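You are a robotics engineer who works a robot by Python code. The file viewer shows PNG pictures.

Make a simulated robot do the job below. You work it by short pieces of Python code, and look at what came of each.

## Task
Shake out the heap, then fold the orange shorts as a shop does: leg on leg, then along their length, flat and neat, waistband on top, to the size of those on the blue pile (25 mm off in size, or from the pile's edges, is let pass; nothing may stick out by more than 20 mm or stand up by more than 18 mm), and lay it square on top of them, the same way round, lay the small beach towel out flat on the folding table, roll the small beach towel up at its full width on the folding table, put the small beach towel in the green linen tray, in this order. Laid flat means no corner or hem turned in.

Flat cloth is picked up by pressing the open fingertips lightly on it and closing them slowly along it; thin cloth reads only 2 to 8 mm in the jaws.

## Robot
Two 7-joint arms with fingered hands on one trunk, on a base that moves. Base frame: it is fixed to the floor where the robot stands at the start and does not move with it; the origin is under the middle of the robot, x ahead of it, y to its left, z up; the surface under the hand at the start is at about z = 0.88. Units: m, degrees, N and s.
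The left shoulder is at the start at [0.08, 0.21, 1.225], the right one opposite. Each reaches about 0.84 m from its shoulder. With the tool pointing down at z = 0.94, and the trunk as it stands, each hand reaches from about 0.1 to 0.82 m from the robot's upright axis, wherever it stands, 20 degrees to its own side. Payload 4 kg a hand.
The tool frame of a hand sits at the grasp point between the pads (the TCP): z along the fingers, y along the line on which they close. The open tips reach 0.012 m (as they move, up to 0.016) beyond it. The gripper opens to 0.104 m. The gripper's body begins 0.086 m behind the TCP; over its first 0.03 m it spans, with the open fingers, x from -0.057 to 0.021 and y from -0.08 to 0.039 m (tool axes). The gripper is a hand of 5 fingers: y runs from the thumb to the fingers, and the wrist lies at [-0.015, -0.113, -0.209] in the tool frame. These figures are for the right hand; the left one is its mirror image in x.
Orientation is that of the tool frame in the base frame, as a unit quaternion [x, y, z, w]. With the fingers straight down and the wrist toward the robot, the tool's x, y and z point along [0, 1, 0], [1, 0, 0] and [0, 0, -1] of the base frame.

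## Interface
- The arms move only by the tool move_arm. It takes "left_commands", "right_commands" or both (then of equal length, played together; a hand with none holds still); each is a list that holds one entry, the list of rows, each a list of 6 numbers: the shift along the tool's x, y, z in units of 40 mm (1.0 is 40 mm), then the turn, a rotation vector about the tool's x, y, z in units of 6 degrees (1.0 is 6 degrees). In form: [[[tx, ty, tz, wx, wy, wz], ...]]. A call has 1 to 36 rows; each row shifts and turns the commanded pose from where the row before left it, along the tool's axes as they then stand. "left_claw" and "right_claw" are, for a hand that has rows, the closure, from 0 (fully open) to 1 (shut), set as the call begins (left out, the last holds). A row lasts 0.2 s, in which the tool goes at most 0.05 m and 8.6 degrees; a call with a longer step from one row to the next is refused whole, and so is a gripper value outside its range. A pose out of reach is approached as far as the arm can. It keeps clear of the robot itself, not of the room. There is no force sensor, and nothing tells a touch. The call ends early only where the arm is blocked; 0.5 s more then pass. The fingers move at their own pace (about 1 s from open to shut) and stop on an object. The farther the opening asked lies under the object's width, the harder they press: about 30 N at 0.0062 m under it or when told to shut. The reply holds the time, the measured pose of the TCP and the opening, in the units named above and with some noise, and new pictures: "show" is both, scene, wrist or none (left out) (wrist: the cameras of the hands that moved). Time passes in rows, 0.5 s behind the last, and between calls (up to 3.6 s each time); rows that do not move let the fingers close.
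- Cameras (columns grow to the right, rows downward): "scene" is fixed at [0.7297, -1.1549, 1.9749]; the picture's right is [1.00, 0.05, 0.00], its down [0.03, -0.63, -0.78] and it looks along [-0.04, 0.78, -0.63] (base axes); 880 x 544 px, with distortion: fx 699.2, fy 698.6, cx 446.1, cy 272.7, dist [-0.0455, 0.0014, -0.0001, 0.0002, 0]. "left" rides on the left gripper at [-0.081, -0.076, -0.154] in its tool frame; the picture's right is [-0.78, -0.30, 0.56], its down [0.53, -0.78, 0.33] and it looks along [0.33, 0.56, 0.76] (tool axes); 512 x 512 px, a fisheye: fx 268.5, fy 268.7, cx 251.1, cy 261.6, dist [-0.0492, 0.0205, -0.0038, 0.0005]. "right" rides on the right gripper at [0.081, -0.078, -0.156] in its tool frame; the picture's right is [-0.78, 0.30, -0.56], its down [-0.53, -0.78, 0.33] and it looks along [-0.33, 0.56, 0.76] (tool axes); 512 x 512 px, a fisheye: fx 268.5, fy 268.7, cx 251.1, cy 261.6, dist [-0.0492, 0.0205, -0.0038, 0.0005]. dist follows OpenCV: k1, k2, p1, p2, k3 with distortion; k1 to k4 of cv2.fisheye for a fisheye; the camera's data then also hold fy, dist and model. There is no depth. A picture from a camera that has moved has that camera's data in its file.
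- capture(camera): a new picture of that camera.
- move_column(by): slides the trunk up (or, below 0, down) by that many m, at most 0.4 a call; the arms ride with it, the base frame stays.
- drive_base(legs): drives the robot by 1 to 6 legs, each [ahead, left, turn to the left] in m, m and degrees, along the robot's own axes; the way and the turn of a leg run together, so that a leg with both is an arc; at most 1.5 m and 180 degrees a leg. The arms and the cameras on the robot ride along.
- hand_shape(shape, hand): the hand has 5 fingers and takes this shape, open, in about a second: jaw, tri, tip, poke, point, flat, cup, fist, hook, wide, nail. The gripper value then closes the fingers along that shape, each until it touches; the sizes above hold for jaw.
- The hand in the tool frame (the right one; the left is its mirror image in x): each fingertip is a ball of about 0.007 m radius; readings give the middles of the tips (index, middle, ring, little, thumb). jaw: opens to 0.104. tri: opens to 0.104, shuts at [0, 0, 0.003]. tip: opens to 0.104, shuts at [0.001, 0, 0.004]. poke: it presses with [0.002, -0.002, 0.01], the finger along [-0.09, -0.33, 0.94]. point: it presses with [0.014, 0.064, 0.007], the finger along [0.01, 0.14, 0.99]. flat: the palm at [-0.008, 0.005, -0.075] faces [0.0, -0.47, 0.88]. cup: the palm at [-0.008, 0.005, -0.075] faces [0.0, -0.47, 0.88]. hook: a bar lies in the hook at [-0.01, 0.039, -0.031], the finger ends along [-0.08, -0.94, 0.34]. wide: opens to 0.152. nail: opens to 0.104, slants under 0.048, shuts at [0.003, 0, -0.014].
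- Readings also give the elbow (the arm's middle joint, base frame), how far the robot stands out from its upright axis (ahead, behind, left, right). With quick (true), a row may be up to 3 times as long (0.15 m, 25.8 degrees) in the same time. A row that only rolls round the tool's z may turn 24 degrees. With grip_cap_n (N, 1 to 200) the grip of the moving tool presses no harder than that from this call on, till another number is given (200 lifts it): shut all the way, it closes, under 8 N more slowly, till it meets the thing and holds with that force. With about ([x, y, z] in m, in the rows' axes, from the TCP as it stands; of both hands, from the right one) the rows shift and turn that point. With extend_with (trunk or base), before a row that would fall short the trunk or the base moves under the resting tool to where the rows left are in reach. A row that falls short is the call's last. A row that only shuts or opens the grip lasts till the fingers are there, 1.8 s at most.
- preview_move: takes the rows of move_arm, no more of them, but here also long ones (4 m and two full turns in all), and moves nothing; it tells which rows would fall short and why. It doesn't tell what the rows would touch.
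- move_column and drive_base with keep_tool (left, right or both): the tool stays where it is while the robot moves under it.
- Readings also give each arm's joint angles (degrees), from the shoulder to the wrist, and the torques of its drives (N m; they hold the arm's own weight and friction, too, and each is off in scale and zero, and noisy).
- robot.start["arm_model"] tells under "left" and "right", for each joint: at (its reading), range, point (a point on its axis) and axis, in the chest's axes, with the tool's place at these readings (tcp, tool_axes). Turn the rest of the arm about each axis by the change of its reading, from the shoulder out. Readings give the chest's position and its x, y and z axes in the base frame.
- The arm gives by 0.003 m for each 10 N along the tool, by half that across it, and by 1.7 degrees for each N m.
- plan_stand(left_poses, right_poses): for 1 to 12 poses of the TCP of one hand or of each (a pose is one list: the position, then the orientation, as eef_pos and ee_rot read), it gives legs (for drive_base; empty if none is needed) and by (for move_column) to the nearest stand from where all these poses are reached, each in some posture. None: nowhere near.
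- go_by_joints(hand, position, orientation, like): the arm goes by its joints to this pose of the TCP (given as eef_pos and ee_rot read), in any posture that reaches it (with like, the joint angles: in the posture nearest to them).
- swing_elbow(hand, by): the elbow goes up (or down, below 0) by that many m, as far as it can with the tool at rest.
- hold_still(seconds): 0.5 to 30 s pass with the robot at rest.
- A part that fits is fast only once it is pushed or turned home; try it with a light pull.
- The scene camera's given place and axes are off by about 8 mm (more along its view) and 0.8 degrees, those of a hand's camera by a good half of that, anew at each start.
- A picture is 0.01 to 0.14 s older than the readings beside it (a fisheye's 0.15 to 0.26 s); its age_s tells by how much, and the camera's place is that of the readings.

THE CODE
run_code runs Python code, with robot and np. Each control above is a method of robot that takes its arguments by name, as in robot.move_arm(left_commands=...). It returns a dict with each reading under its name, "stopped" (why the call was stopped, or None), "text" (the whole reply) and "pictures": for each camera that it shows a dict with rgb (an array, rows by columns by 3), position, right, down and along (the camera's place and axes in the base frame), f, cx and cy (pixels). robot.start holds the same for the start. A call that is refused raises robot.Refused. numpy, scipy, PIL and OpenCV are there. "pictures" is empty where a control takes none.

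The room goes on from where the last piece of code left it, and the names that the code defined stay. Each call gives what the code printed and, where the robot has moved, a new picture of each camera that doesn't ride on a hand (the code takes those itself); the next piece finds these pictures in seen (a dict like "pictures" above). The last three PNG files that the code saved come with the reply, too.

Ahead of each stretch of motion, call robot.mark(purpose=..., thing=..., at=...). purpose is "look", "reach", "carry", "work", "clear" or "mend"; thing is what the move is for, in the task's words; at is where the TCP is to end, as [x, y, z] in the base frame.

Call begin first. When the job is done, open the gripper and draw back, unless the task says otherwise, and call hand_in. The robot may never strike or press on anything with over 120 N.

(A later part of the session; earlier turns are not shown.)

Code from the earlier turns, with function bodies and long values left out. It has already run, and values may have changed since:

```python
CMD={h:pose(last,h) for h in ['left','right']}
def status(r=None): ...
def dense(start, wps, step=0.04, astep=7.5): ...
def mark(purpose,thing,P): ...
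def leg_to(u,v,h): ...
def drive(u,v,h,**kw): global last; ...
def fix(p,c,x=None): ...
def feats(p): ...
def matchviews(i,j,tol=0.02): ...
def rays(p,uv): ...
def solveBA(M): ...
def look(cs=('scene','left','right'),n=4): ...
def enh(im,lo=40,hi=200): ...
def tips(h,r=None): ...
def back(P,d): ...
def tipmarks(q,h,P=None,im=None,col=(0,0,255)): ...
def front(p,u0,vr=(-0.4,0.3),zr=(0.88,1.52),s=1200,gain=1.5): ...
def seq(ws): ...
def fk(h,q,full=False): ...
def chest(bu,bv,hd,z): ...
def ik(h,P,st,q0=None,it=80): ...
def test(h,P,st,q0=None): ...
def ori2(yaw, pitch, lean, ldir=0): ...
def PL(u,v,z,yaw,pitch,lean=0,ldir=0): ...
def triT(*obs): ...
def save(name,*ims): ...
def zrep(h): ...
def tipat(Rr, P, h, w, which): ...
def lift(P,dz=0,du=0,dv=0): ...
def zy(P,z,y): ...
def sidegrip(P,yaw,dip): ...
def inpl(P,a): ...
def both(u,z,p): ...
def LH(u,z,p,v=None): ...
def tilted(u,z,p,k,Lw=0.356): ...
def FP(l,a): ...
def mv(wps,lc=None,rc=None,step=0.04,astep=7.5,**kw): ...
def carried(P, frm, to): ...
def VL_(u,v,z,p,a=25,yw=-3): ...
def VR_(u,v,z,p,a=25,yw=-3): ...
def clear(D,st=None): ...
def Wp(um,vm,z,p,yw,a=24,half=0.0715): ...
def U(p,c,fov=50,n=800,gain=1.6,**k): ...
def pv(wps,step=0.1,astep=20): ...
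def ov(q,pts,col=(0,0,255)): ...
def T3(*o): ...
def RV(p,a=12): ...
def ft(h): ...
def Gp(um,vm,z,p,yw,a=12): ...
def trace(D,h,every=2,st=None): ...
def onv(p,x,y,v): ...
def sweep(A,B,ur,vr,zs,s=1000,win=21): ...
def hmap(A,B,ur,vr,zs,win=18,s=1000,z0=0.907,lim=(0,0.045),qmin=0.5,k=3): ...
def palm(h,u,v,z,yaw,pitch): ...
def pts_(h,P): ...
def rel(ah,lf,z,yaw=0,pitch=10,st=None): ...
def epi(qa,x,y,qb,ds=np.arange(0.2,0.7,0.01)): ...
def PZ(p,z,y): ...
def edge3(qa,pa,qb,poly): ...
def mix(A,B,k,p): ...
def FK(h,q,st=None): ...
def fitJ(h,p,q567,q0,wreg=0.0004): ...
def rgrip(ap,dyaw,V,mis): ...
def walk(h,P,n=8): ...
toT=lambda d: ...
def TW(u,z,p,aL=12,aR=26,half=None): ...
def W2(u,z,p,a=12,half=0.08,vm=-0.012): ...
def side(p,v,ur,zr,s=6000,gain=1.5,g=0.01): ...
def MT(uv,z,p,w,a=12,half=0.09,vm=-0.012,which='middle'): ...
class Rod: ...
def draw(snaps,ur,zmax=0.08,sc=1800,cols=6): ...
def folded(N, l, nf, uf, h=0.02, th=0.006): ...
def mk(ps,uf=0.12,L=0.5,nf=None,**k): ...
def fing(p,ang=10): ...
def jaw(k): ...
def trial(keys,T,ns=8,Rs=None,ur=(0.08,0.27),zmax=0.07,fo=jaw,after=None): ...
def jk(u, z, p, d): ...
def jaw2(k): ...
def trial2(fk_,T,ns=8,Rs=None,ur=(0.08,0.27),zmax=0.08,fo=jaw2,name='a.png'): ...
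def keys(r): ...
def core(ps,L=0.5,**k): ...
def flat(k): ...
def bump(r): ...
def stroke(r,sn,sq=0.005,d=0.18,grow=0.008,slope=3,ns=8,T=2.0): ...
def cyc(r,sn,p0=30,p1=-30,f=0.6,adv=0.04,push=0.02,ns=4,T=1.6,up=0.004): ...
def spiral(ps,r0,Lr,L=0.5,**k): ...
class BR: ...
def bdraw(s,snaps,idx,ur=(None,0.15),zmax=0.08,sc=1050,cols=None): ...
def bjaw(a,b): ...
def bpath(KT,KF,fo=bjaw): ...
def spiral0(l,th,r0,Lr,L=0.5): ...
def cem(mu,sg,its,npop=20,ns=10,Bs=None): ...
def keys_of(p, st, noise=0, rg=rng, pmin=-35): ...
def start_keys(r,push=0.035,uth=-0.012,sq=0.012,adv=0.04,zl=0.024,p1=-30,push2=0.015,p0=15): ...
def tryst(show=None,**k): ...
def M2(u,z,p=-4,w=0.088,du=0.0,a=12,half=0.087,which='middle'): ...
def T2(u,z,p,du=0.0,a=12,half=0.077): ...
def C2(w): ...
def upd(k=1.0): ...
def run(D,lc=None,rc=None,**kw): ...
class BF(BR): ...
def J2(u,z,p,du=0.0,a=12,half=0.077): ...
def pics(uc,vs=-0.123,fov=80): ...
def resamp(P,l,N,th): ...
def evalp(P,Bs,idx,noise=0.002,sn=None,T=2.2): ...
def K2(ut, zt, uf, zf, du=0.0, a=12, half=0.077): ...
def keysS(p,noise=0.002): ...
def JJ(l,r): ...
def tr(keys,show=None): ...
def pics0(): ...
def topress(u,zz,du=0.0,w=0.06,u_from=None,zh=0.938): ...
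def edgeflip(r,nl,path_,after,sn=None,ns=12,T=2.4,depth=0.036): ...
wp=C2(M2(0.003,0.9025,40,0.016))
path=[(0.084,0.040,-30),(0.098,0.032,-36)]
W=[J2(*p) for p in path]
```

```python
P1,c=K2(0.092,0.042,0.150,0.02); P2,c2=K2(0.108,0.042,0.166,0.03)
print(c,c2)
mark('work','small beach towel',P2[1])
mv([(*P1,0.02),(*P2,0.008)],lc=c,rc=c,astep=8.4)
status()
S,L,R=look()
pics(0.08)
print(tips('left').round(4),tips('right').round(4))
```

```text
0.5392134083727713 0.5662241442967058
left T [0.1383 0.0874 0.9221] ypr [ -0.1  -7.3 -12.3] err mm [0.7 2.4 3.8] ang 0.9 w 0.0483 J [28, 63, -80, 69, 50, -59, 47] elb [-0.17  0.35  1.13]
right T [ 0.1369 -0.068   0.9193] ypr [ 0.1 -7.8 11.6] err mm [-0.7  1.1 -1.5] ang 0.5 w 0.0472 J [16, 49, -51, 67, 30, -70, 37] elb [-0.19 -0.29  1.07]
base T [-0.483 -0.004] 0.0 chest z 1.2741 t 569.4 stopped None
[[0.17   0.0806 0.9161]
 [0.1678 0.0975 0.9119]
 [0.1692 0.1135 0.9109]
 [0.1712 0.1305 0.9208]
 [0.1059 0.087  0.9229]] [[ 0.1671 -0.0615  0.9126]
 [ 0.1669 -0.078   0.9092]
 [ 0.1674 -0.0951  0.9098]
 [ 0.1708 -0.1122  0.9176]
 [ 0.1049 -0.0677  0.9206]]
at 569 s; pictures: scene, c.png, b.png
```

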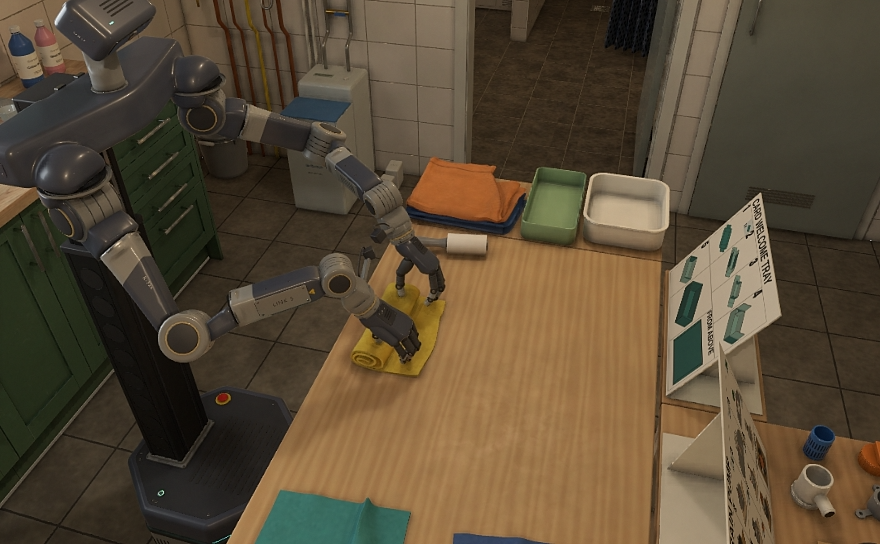

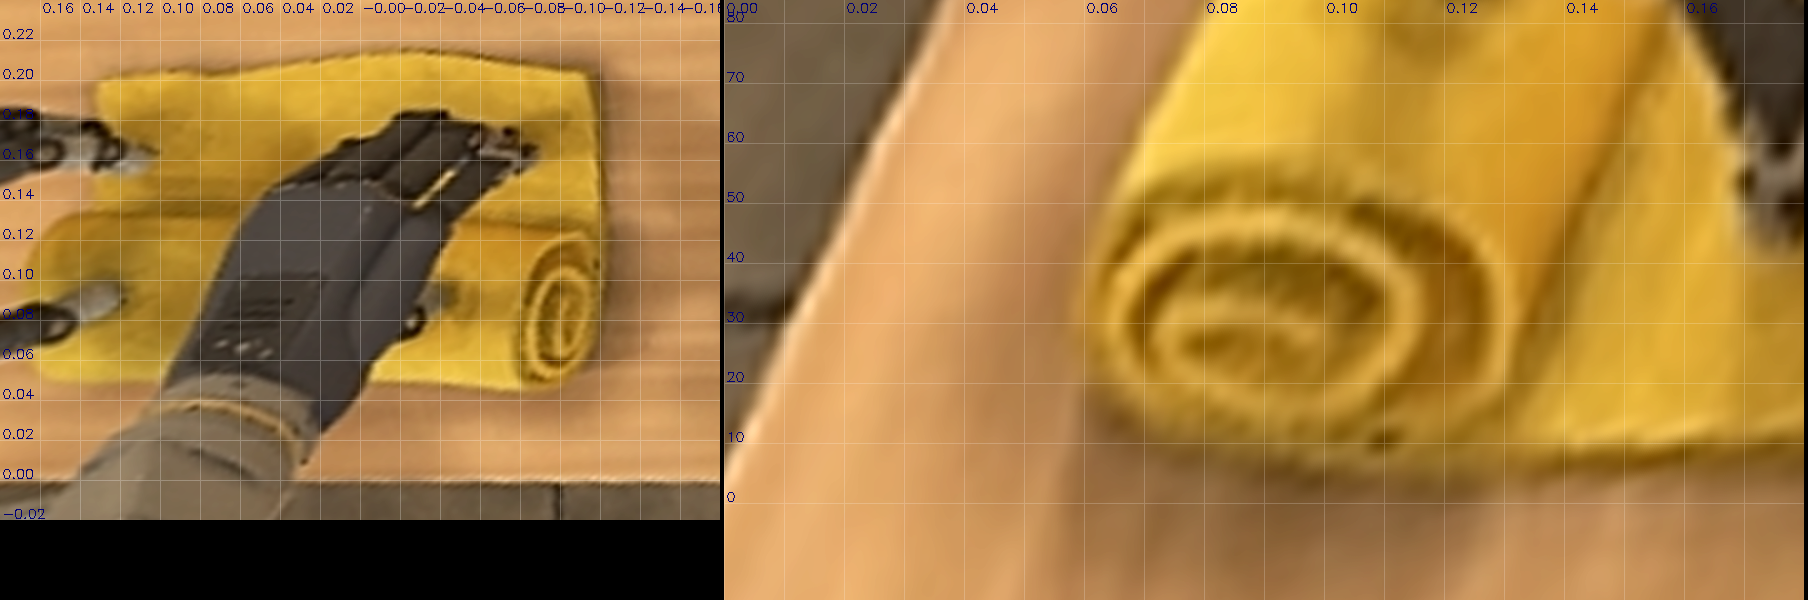

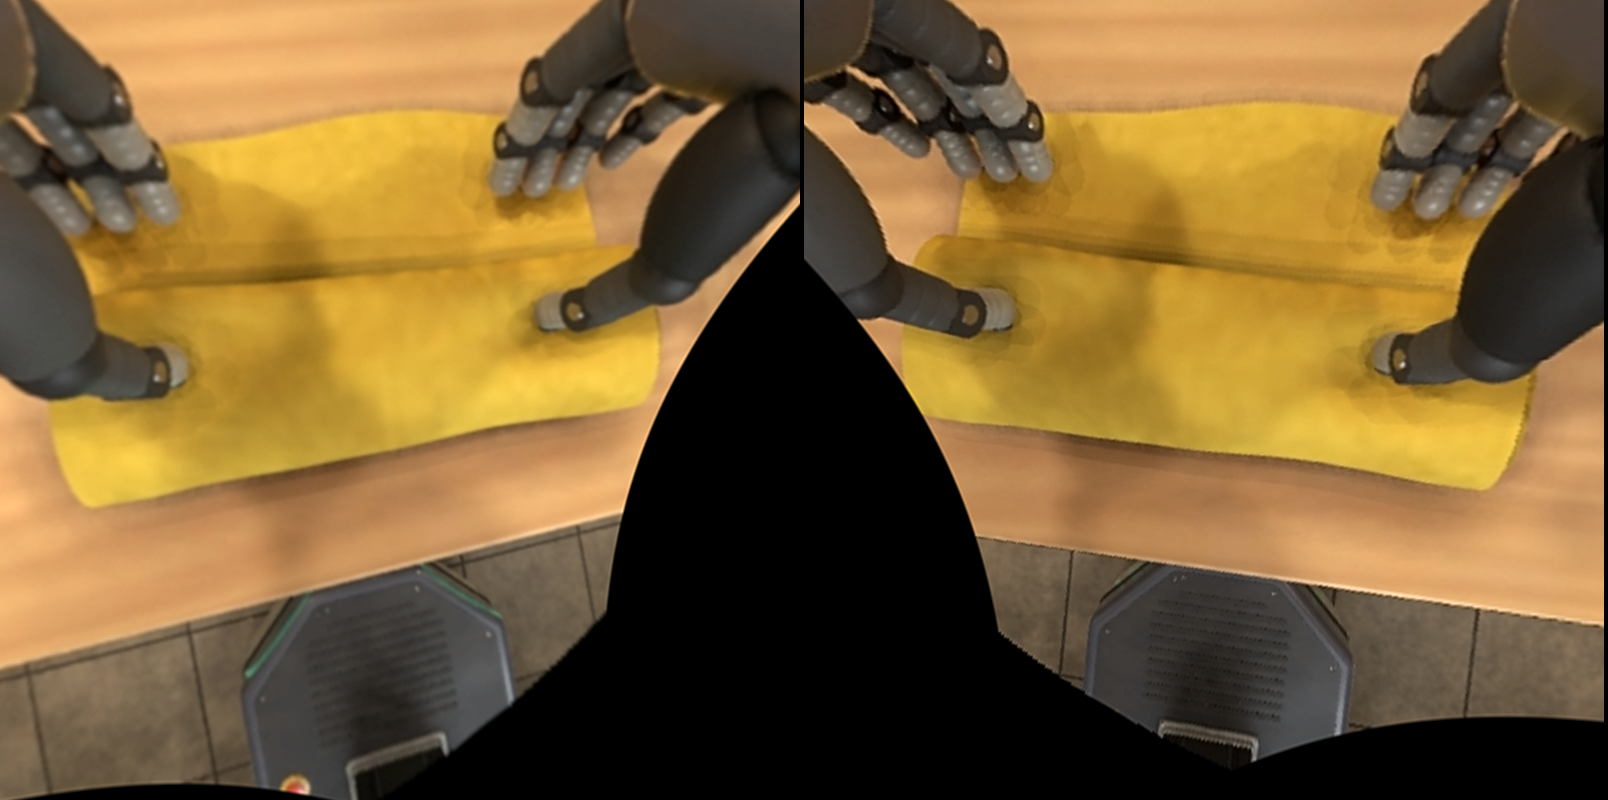

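```python
w=0.058;zz=0.9068;u=0.097;du=0.002
W=[(*C2(M2(0.173,0.938,-4,w)),0.014),(*C2(M2(0.138,0.950,0,w)),0.03),(*C2(M2(u+0.004,0.944,1,w,du)),0.03),(*C2(M2(u,zz+0.014,2,w,du)),0.014),(*C2(M2(u,zz,2,w,du)),0.005)]
mark('reach','small beach towel',W[-1][1])
mv(W,lc=1-w/0.104,rc=1-w/0.104)
zrep('left');zrep('right')
S,L,R=look()
pics(0.08,vs=-0.112)
print(tips('left').round(4),tips('right').round(4))
```

```text
left cmd z 0.9087 z 0.9134 tips z [0.9132 0.9093 0.9094 0.9179 0.9085] w 0.0564 tq [0.11, 8.49, 4.55, 2.76, -0.55, 0.58, -0.18]
right cmd z 0.9112 z 0.9131 tips z [0.9123 0.909  0.9091 0.9187 0.9082] w 0.0589 tq [0.99, 5.4, 1.84, 2.27, -0.49, 0.02, 0.0]
[[0.0983 0.08   0.9132]
 [0.0984 0.0964 0.9093]
 [0.0988 0.1137 0.9094]
 [0.1011 0.131  0.9179]
 [0.0262 0.0863 0.9085]] [[ 0.0959 -0.061   0.9123]
 [ 0.0939 -0.0775  0.909 ]
 [ 0.0971 -0.095   0.9091]
 [ 0.097  -0.1111  0.9187]
 [ 0.0227 -0.0682  0.9082]]
at 572 s; pictures: scene, c.png, b.png
```

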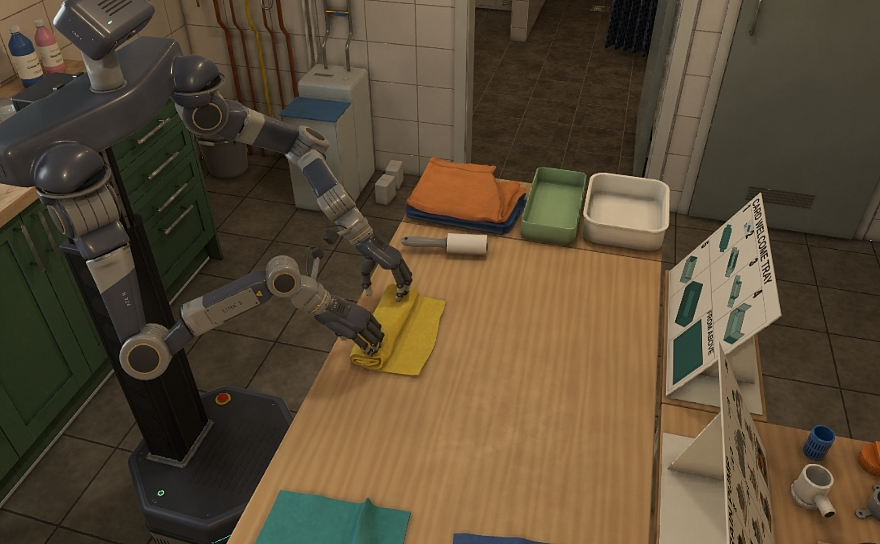

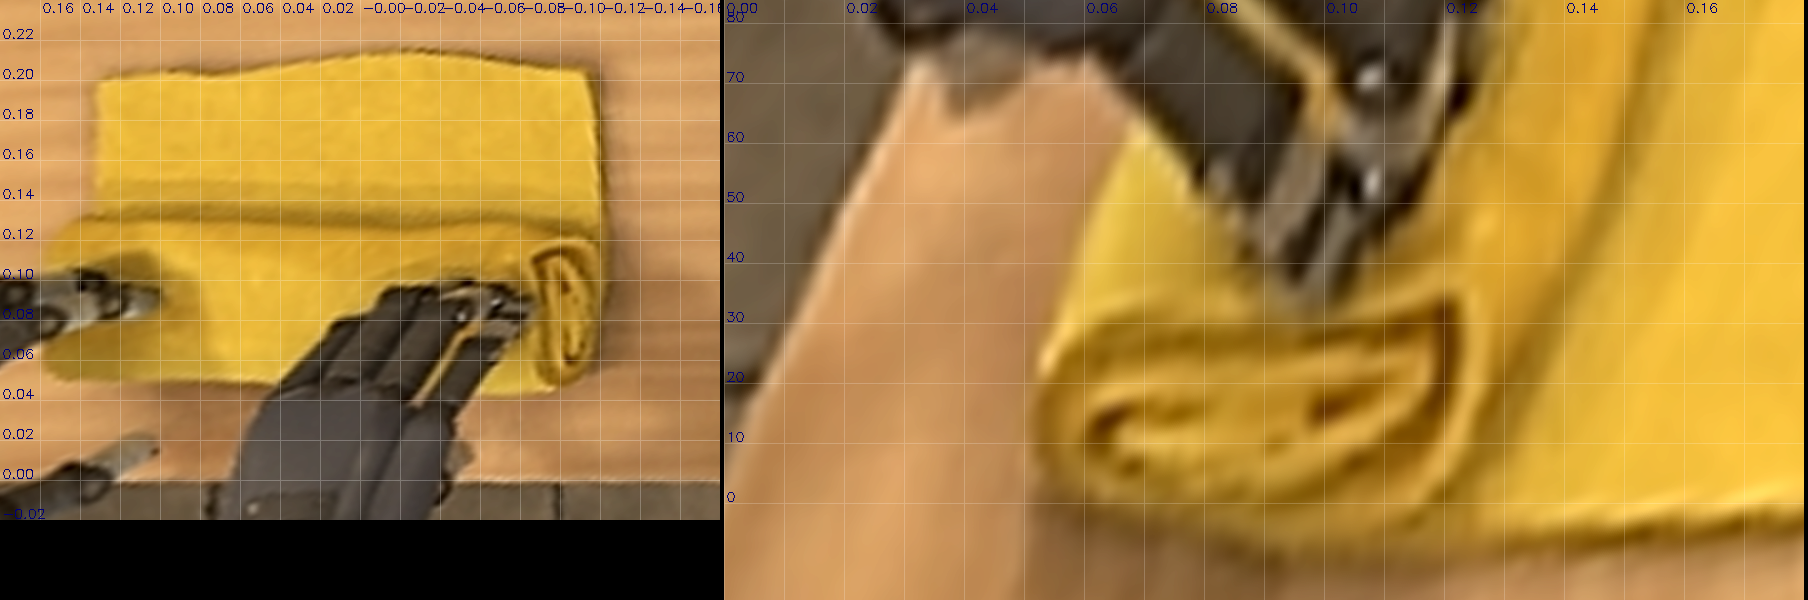

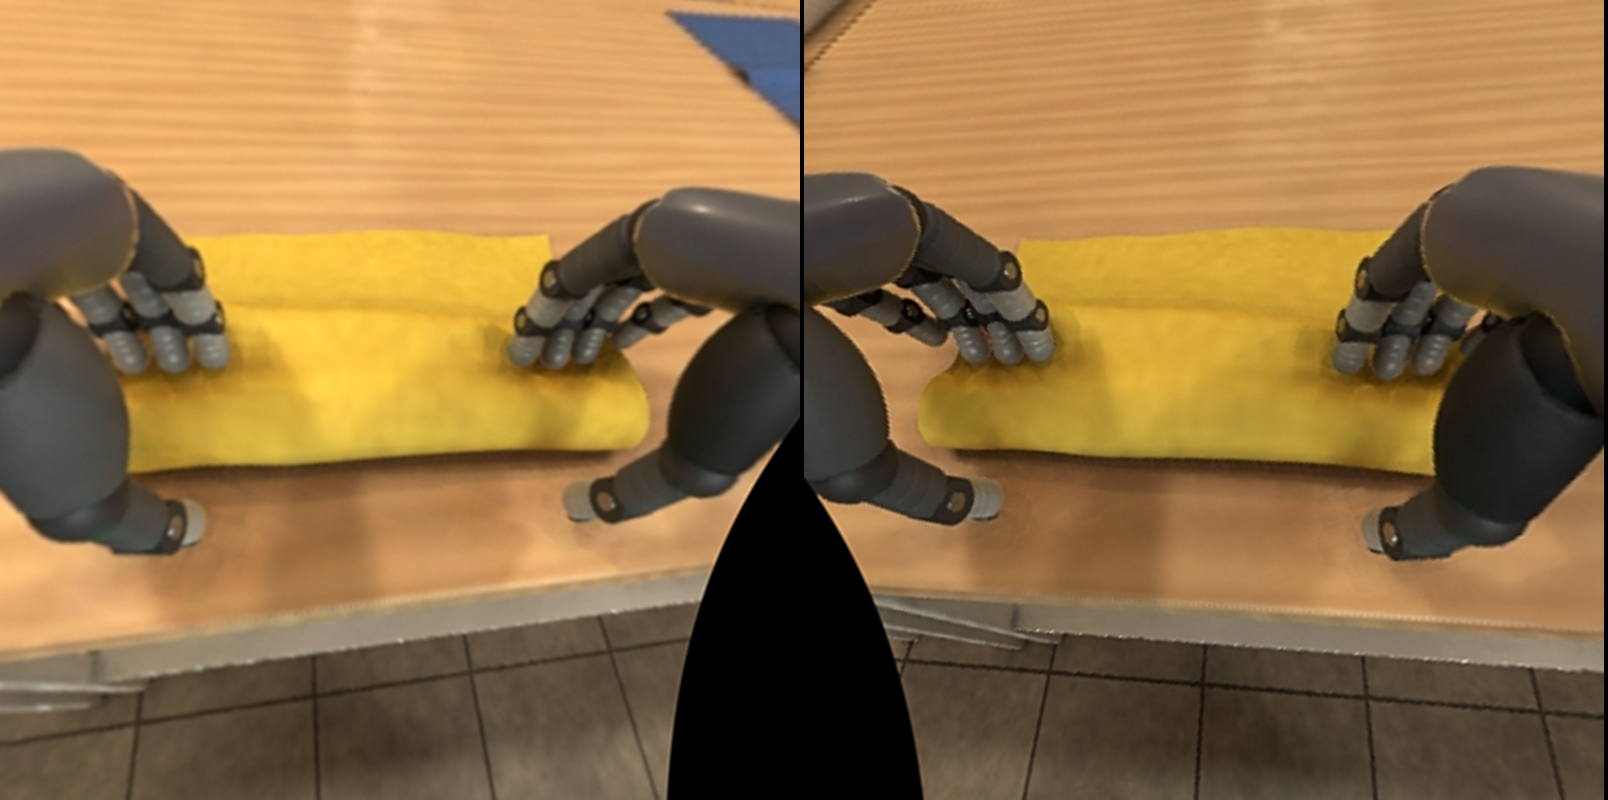

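```python
zz=0.9068
W=[(*C2(M2(0.06,zz,6,w,0.001)),0.014),(*C2(M2(0.03,zz,21,w)),0.012),(*C2(M2(0.003,zz,40,w)),0.01)]
mark('work','small beach towel',W[-1][1])
mv(W,astep=5)
status();zrep('left');zrep('right')
S,L,R=look()
pics0()
print(tips('left').round(4),tips('right').round(4))
```

```text
left T [-0.0266  0.088   0.8883] ypr [ -0.2  41.  -11.7] err mm [1.9 2.9 2.9] ang 1.0 w 0.0575 J [84, 36, -144, 101, -70, -47, 113] elb [-0.39  0.4   1.04]
right T [-0.0277 -0.07    0.8904] ypr [ 0.8 40.6 11.2] err mm [ 0.9 -0.9  2.5] ang 0.9 w 0.0597 J [19, -25, -29, 100, 7, 0, -10] elb [-0.54 -0.18  1.01]
base T [-0.483 -0.004] 0.0 chest z 1.2747 t 574.7 stopped None
left cmd z 0.8854 z 0.8883 tips z [0.9095 0.9063 0.9086 0.9156 0.8618] w 0.0575 tq [0.28, 3.54, 1.84, 4.79, -0.23, 0.05, -0.23]
right cmd z 0.8879 z 0.8904 tips z [0.9121 0.9089 0.9102 0.9179 0.8641] w 0.0597 tq [0.22, -1.17, -0.92, 3.93, -0.2, 0.62, -0.02]
[[ 2.400e-03  8.080e-02  9.095e-01]
 [ 4.600e-03  9.700e-02  9.063e-01]
 [ 5.100e-03  1.140e-01  9.086e-01]
 [ 6.000e-04  1.318e-01  9.156e-01]
 [-5.240e-02  8.730e-02  8.618e-01]] [[ 0.0018 -0.0625  0.9121]
 [ 0.0031 -0.0795  0.9089]
 [ 0.0031 -0.0966  0.9102]
 [-0.0011 -0.1126  0.9179]
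 [-0.0537 -0.0698  0.8641]]
at 575 s; pictures: scene, c.png, b.png
```

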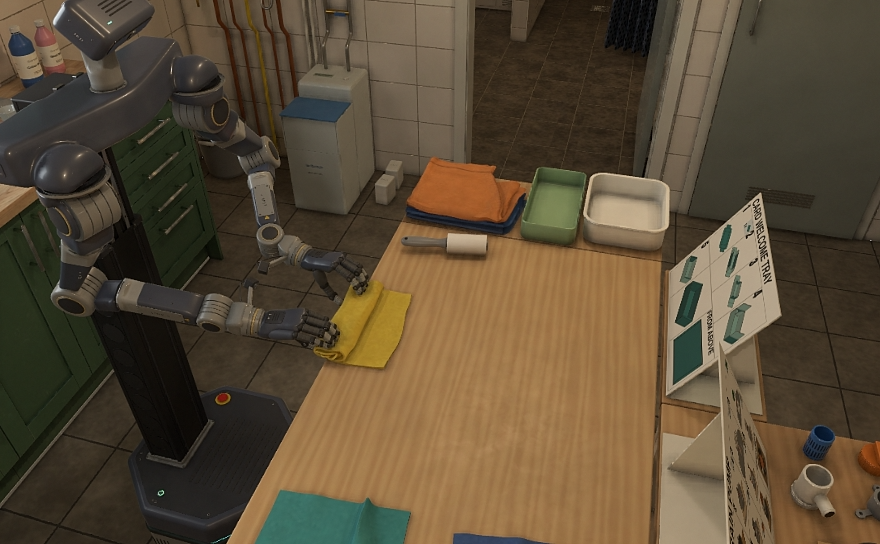

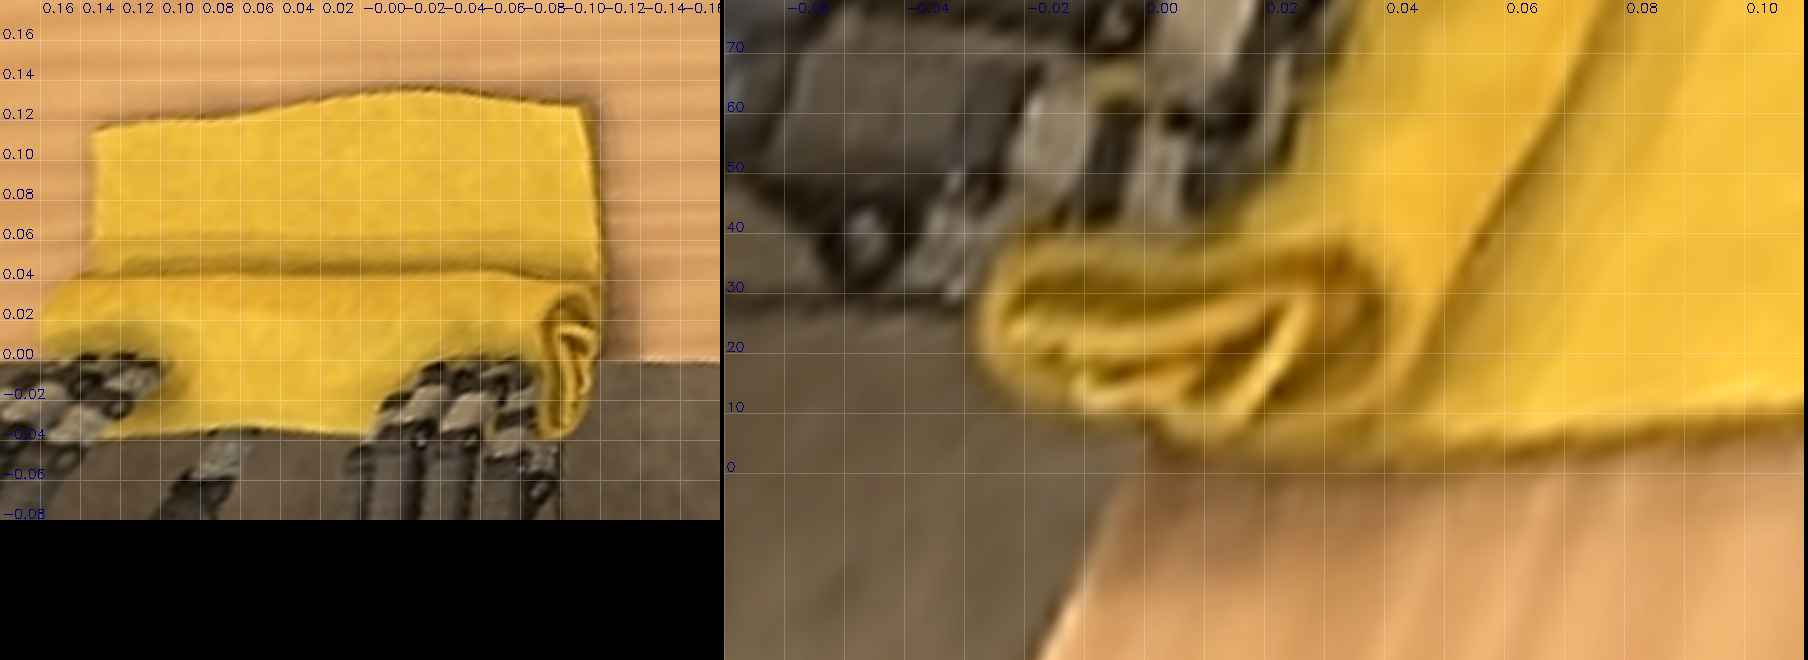

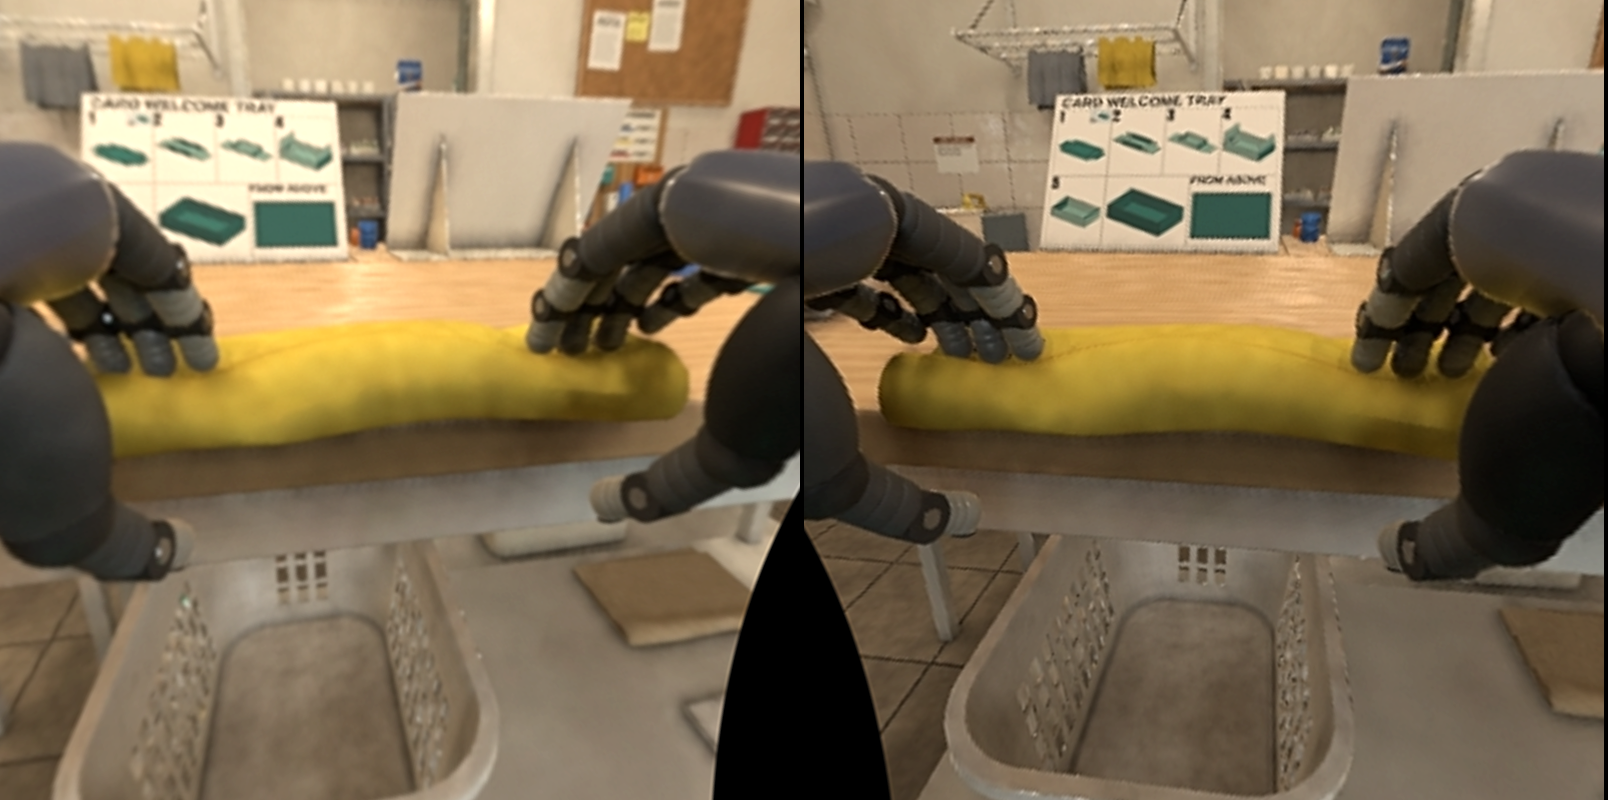

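```python
for p in (40,44,48):
    wp=C2(M2(0.002,0.9068,p,0.02))
    D=dense(CMD,[(*wp,0.012)],0.04,7.5)
    print(p);clear(D)
print([ (j['range']) for j in robot.start['arm_model']['left']['joints']] if 'joints' in robot.start['arm_model']['left'] else robot.start['arm_model']['left'].keys())
```

```text
40
left least table clearance (np.float64(0.143), 'w7', [-0.17, 0.13, 0.96]) ik err 0.0001 end q [83, 35, -139, 102, -65, -45, 108]
right least table clearance (np.float64(0.145), 'w7', [-0.17, -0.12, 0.97]) ik err 0.0001 end q [25, -24, -33, 101, 7, -4, -10]
44
left least table clearance (np.float64(0.142), 'w7', [-0.17, 0.13, 0.95]) ik err 0.0001 end q [83, 35, -141, 99, -73, -47, 115]
right least table clearance (np.float64(0.143), 'w7', [-0.17, -0.12, 0.96]) ik err 0.0001 end q [19, -23, -30, 98, 8, 3, -10]
48
left least table clearance (np.float64(0.141), 'w7', [-0.18, 0.13, 0.94]) ik err 0.0 end q [82, 34, -143, 96, -81, -49, 122]
right least table clearance (np.float64(0.142), 'w7', [-0.18, -0.12, 0.94]) ik err 0.0001 end q [15, -22, -27, 95, 7, 11, -9]
dict_keys(['at', 'range', 'point', 'axis', 'slides', 'tcp', 'tool_axes'])
at 575 s; pictures: none, as the robot has not moved
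```

```python
wp=C2(M2(0.002,0.9062,45,0.02))
mark('work','small beach towel',wp[1])
mv([(*wp,0.012),wp,wp],lc=0.86,rc=0.86)
status();zrep('left');zrep('right')
print(tips('left').round(4),tips('right').round(4))
S,L,R=look()
pics0()
```

```text
left T [-0.0137  0.0863  0.8996] ypr [ -0.3  45.9 -12.1] err mm [0.7 1.3 4. ] ang 0.9 w 0.0163 J [83, 35, -142, 99, -77, -48, 118] elb [-0.39  0.39  1.04]
right T [-0.0127 -0.0694  0.9005] ypr [ 0.5 46.1 11.4] err mm [ 1.7 -0.3  2.4] ang 1.2 w 0.0175 J [17, -23, -28, 98, 7, 6, -10] elb [-0.53 -0.19  1.  ]
base T [-0.483 -0.004] 0.0 chest z 1.2748 t 576.0 stopped None
left cmd z 0.8956 z 0.8996 tips z [0.9095 0.9065 0.9063 0.9103 0.8938] w 0.0163 tq [-0.08, 3.72, 1.7, 3.35, 0.1, 0.06, -0.18]
right cmd z 0.8981 z 0.9005 tips z [0.909  0.9071 0.9068 0.9115 0.8937] w 0.0175 tq [-0.29, -2.13, -0.37, 2.39, -0.12, -0.2, 0.05]
[[-6.000e-04  8.090e-02  9.095e-01]
 [ 2.500e-03  9.710e-02  9.065e-01]
 [ 1.300e-03  1.132e-01  9.063e-01]
 [-6.700e-03  1.306e-01  9.103e-01]
 [-1.970e-02  8.560e-02  8.938e-01]] [[-0.0013 -0.0628  0.909 ]
 [ 0.0026 -0.0791  0.9071]
 [ 0.0036 -0.0968  0.9068]
 [-0.0054 -0.1138  0.9115]
 [-0.0191 -0.069   0.8937]]
at 576 s; pictures: scene, c.png, b.png
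```

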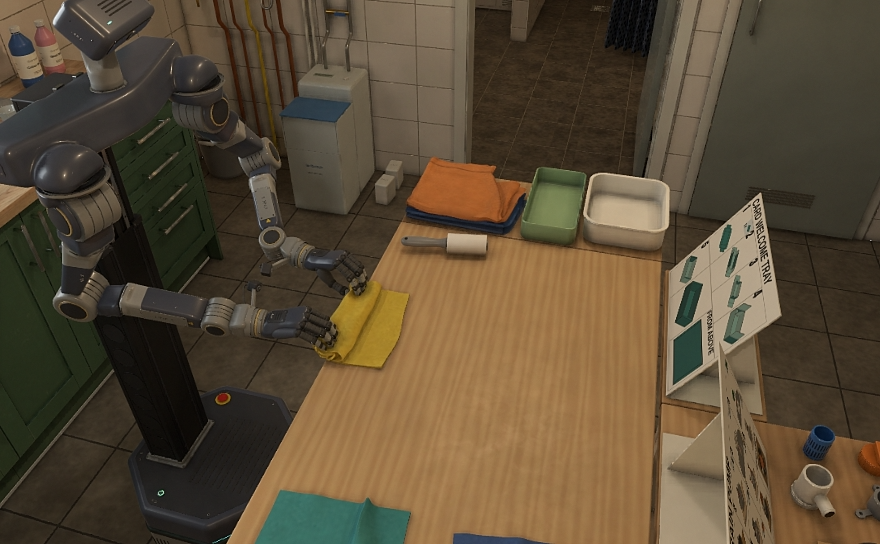

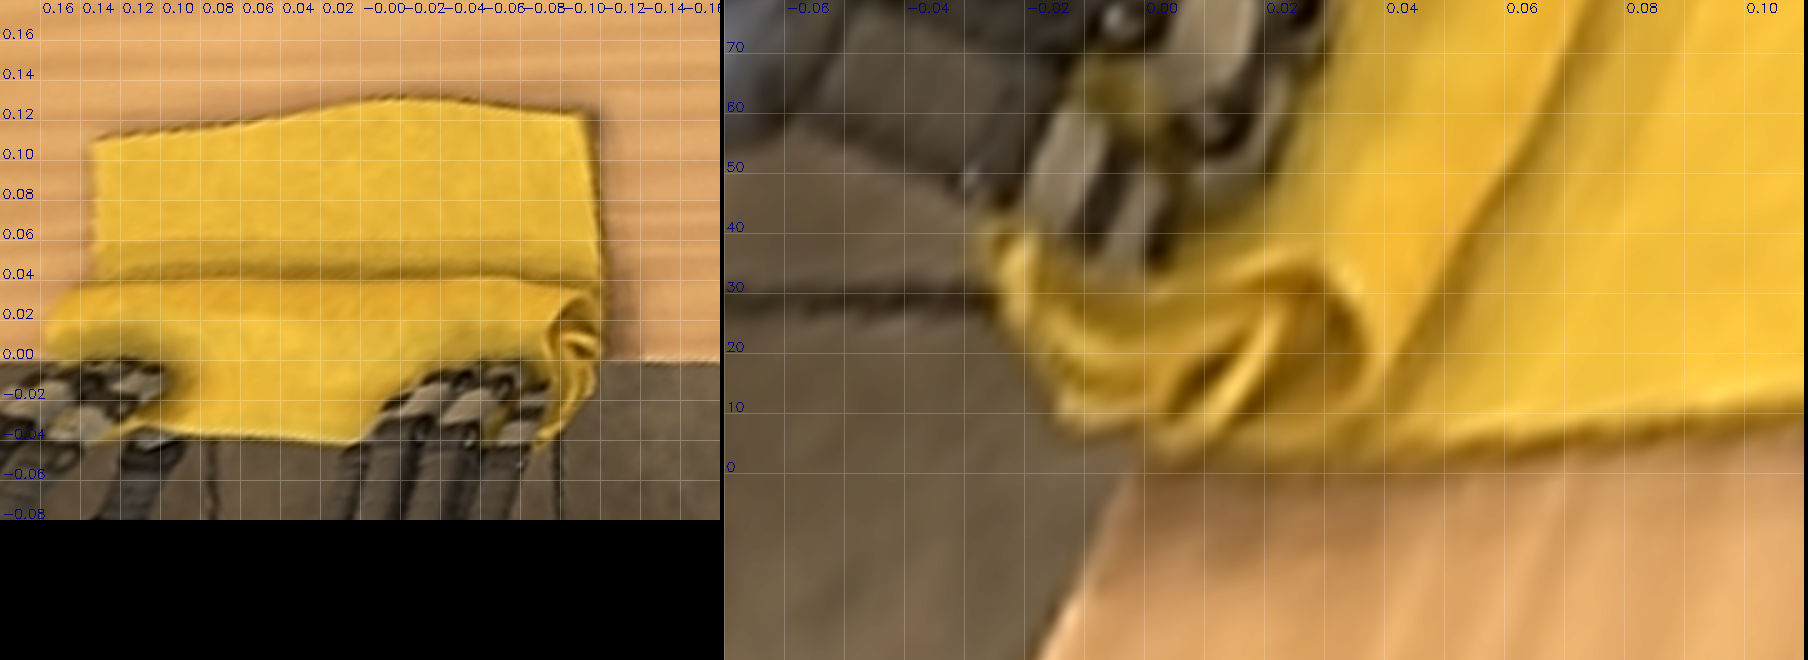

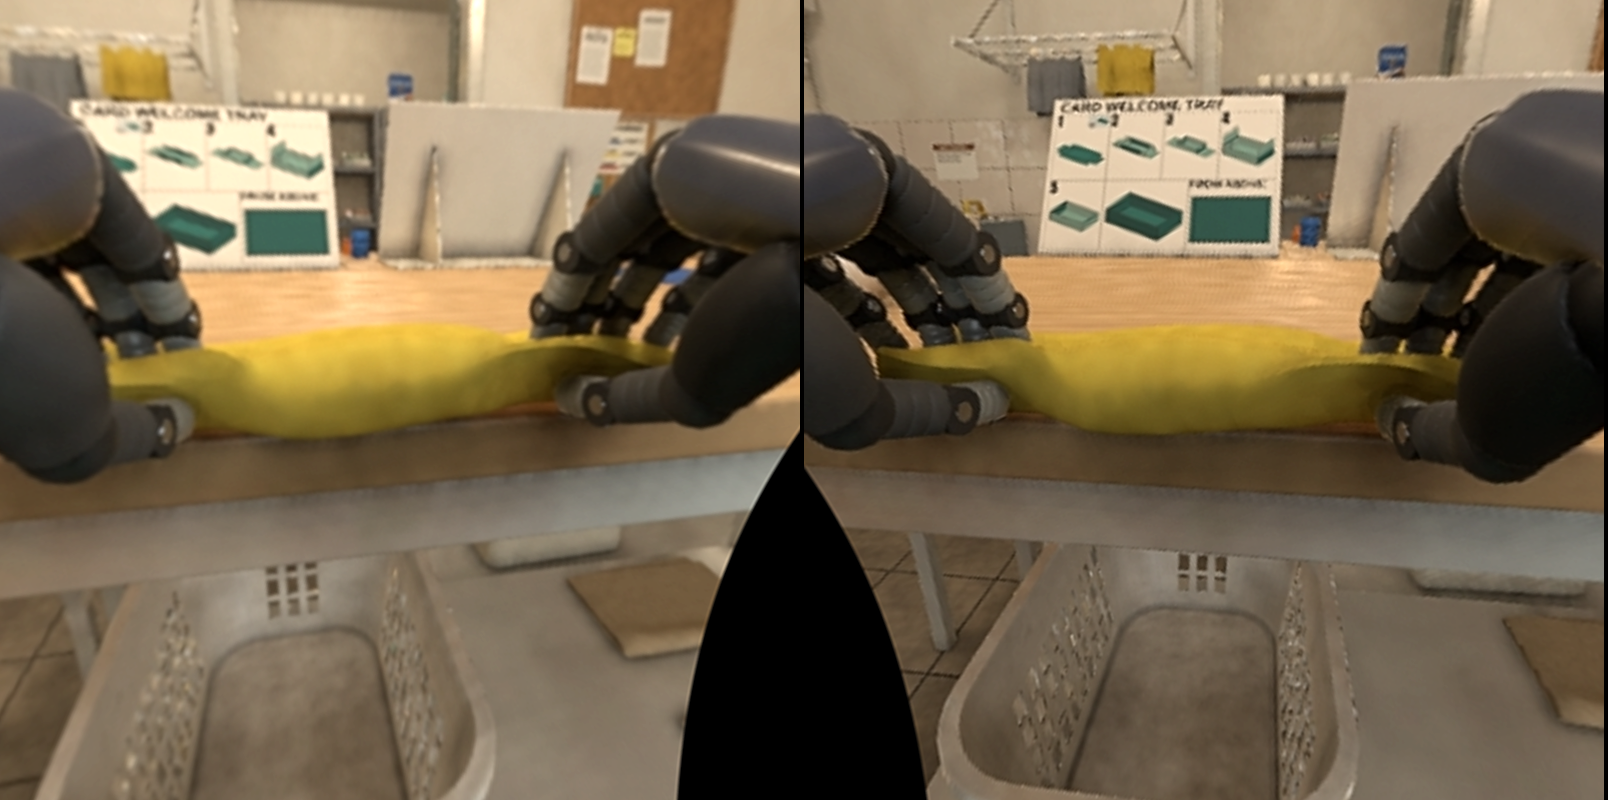

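```python
path=[(-0.004,0.031,37),(0.012,0.046,21),(0.038,0.052,0),(0.066,0.048,-20),(0.084,0.042,-30),(0.098,0.034,-36)]
W=[J2(*p) for p in path]
mark('work','small beach towel',W[-1][1])
mv(W,step=0.014,astep=7)
status()
S,L,R=look()
pics(0.06)
print(tips('left').round(4),tips('right').round(4))
```

```text
left T [0.1018 0.088  0.9177] ypr [  0.2 -35.4 -12. ] err mm [1.8 2.3 2.9] ang 0.6 w 0.0097 J [16, 69, -74, 45, 72, -79, 34] elb [-0.14  0.3   1.17]
right T [ 0.101  -0.0697  0.9157] ypr [ -0.3 -35.8  11.3] err mm [ 0.9  0.  -1.6] ang 0.6 w 0.0097 J [4, 59, -38, 42, 40, -90, 28] elb [-0.16 -0.24  1.11]
base T [-0.483 -0.004] 0.0 chest z 1.2758 t 580.1 stopped None
[[0.1106 0.0816 0.908 ]
 [0.1087 0.0979 0.906 ]
 [0.1096 0.1157 0.9043]
 [0.1103 0.1328 0.9152]
 [0.0862 0.0859 0.9243]] [[ 0.1084 -0.0632  0.9065]
 [ 0.1065 -0.0799  0.9042]
 [ 0.107  -0.0964  0.9041]
 [ 0.1087 -0.1131  0.9144]
 [ 0.0847 -0.0678  0.923 ]]
at 580 s; pictures: scene, c.png, b.png
```

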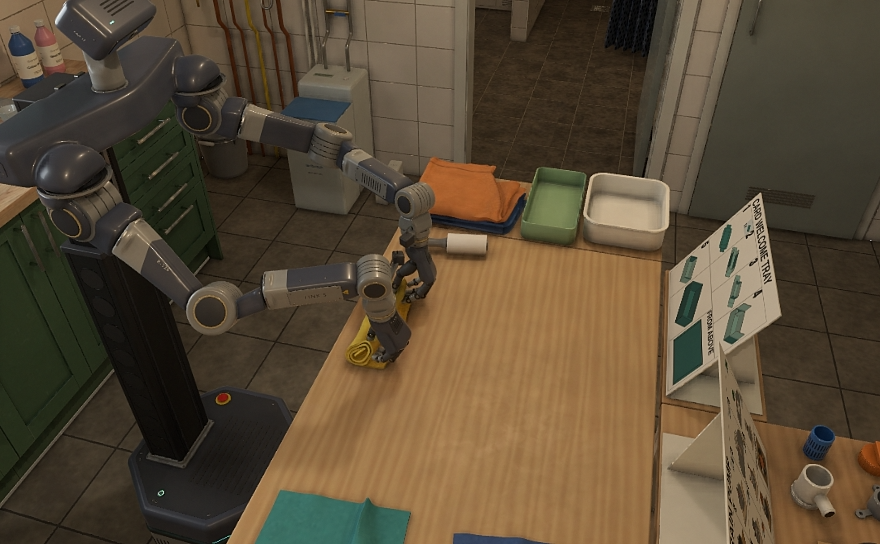

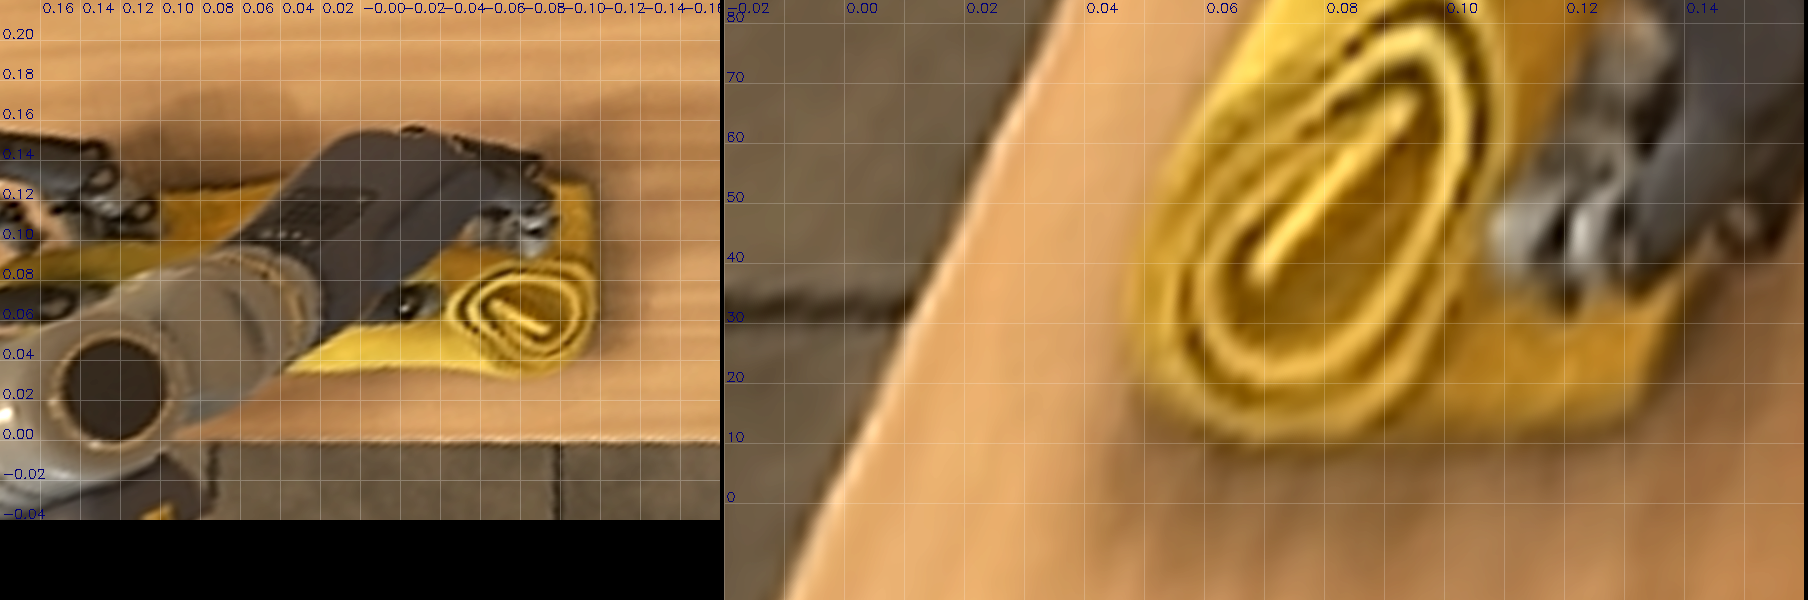

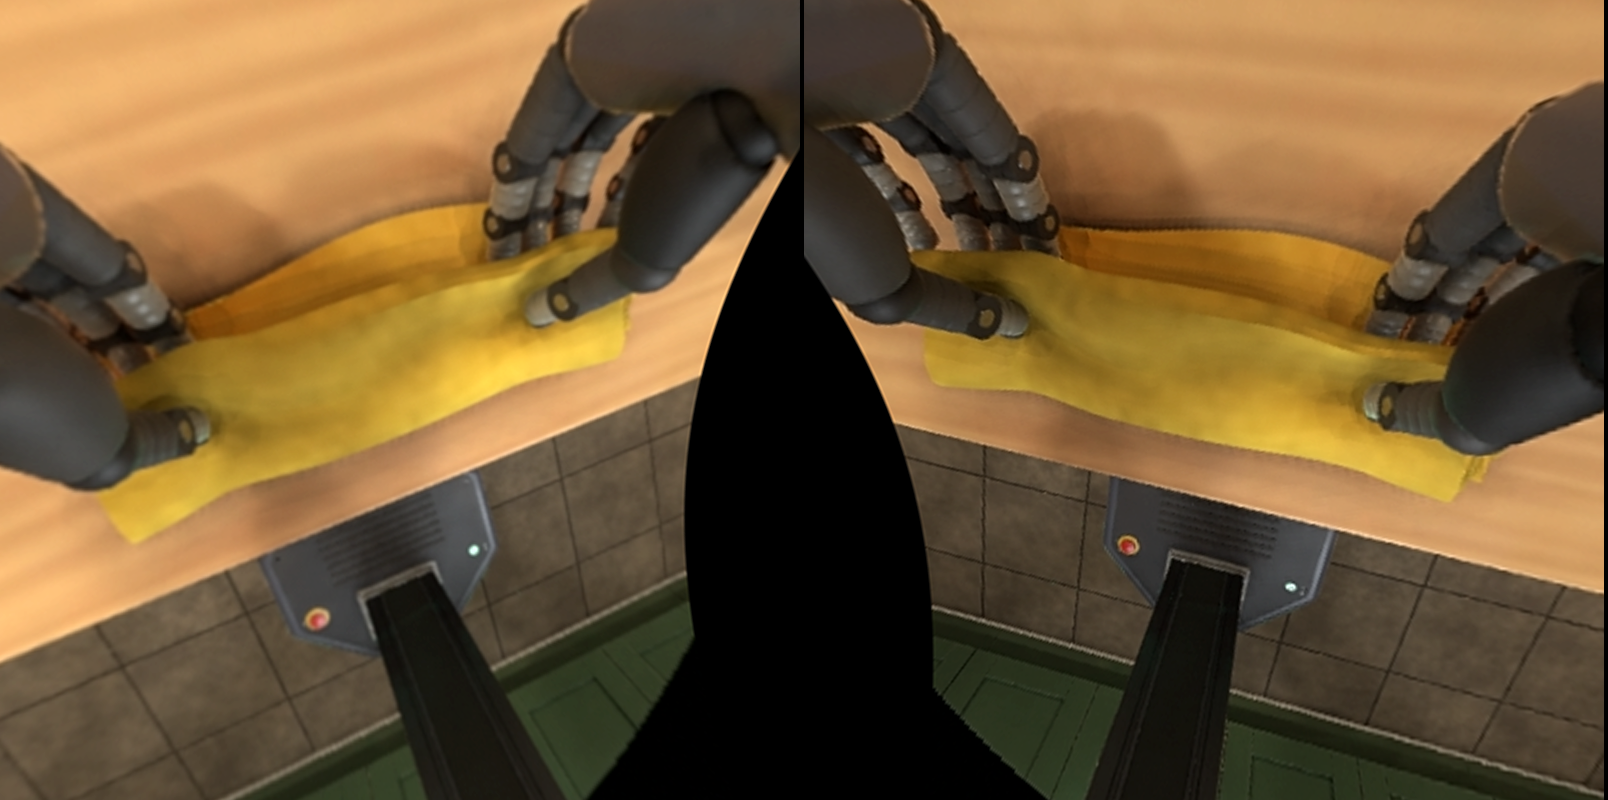

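```python
P1,c=K2(0.093,0.043,0.151,0.021); P2,c2=K2(0.118,0.043,0.177,0.031)
print(c,c2)
mark('work','small beach towel',P2[1])
mv([(*P1,0.02),(*P2,0.008)],lc=c,rc=c,astep=8.4)
status()
S,L,R=look()
pics(0.08,vs=-0.117)
print(tips('left').round(4),tips('right').round(4))
```

```text
0.5392134083727713 0.5567867683602585
left T [0.1509 0.0855 0.9218] ypr [ -0.   -7.3 -12. ] err mm [2.8 0.5 2.5] ang 0.6 w 0.0458 J [26, 65, -81, 66, 51, -58, 46] elb [-0.17  0.34  1.14]
right T [ 0.1492 -0.0713  0.9213] ypr [-0.1 -7.5 11.6] err mm [ 1.1 -2.2 -0.5] ang 0.6 w 0.0477 J [11, 48, -43, 64, 26, -70, 33] elb [-0.19 -0.27  1.06]
base T [-0.483 -0.004] 0.0 chest z 1.2758 t 582.1 stopped None
[[0.1815 0.0782 0.9156]
 [0.1813 0.095  0.9118]
 [0.1813 0.1127 0.9122]
 [0.184  0.1295 0.9199]
 [0.1186 0.0848 0.9231]] [[ 0.1794 -0.065   0.9146]
 [ 0.1796 -0.082   0.9112]
 [ 0.1802 -0.0986  0.9109]
 [ 0.1824 -0.1148  0.9205]
 [ 0.1174 -0.0706  0.9224]]
at 582 s; pictures: scene, c.png, b.png
```

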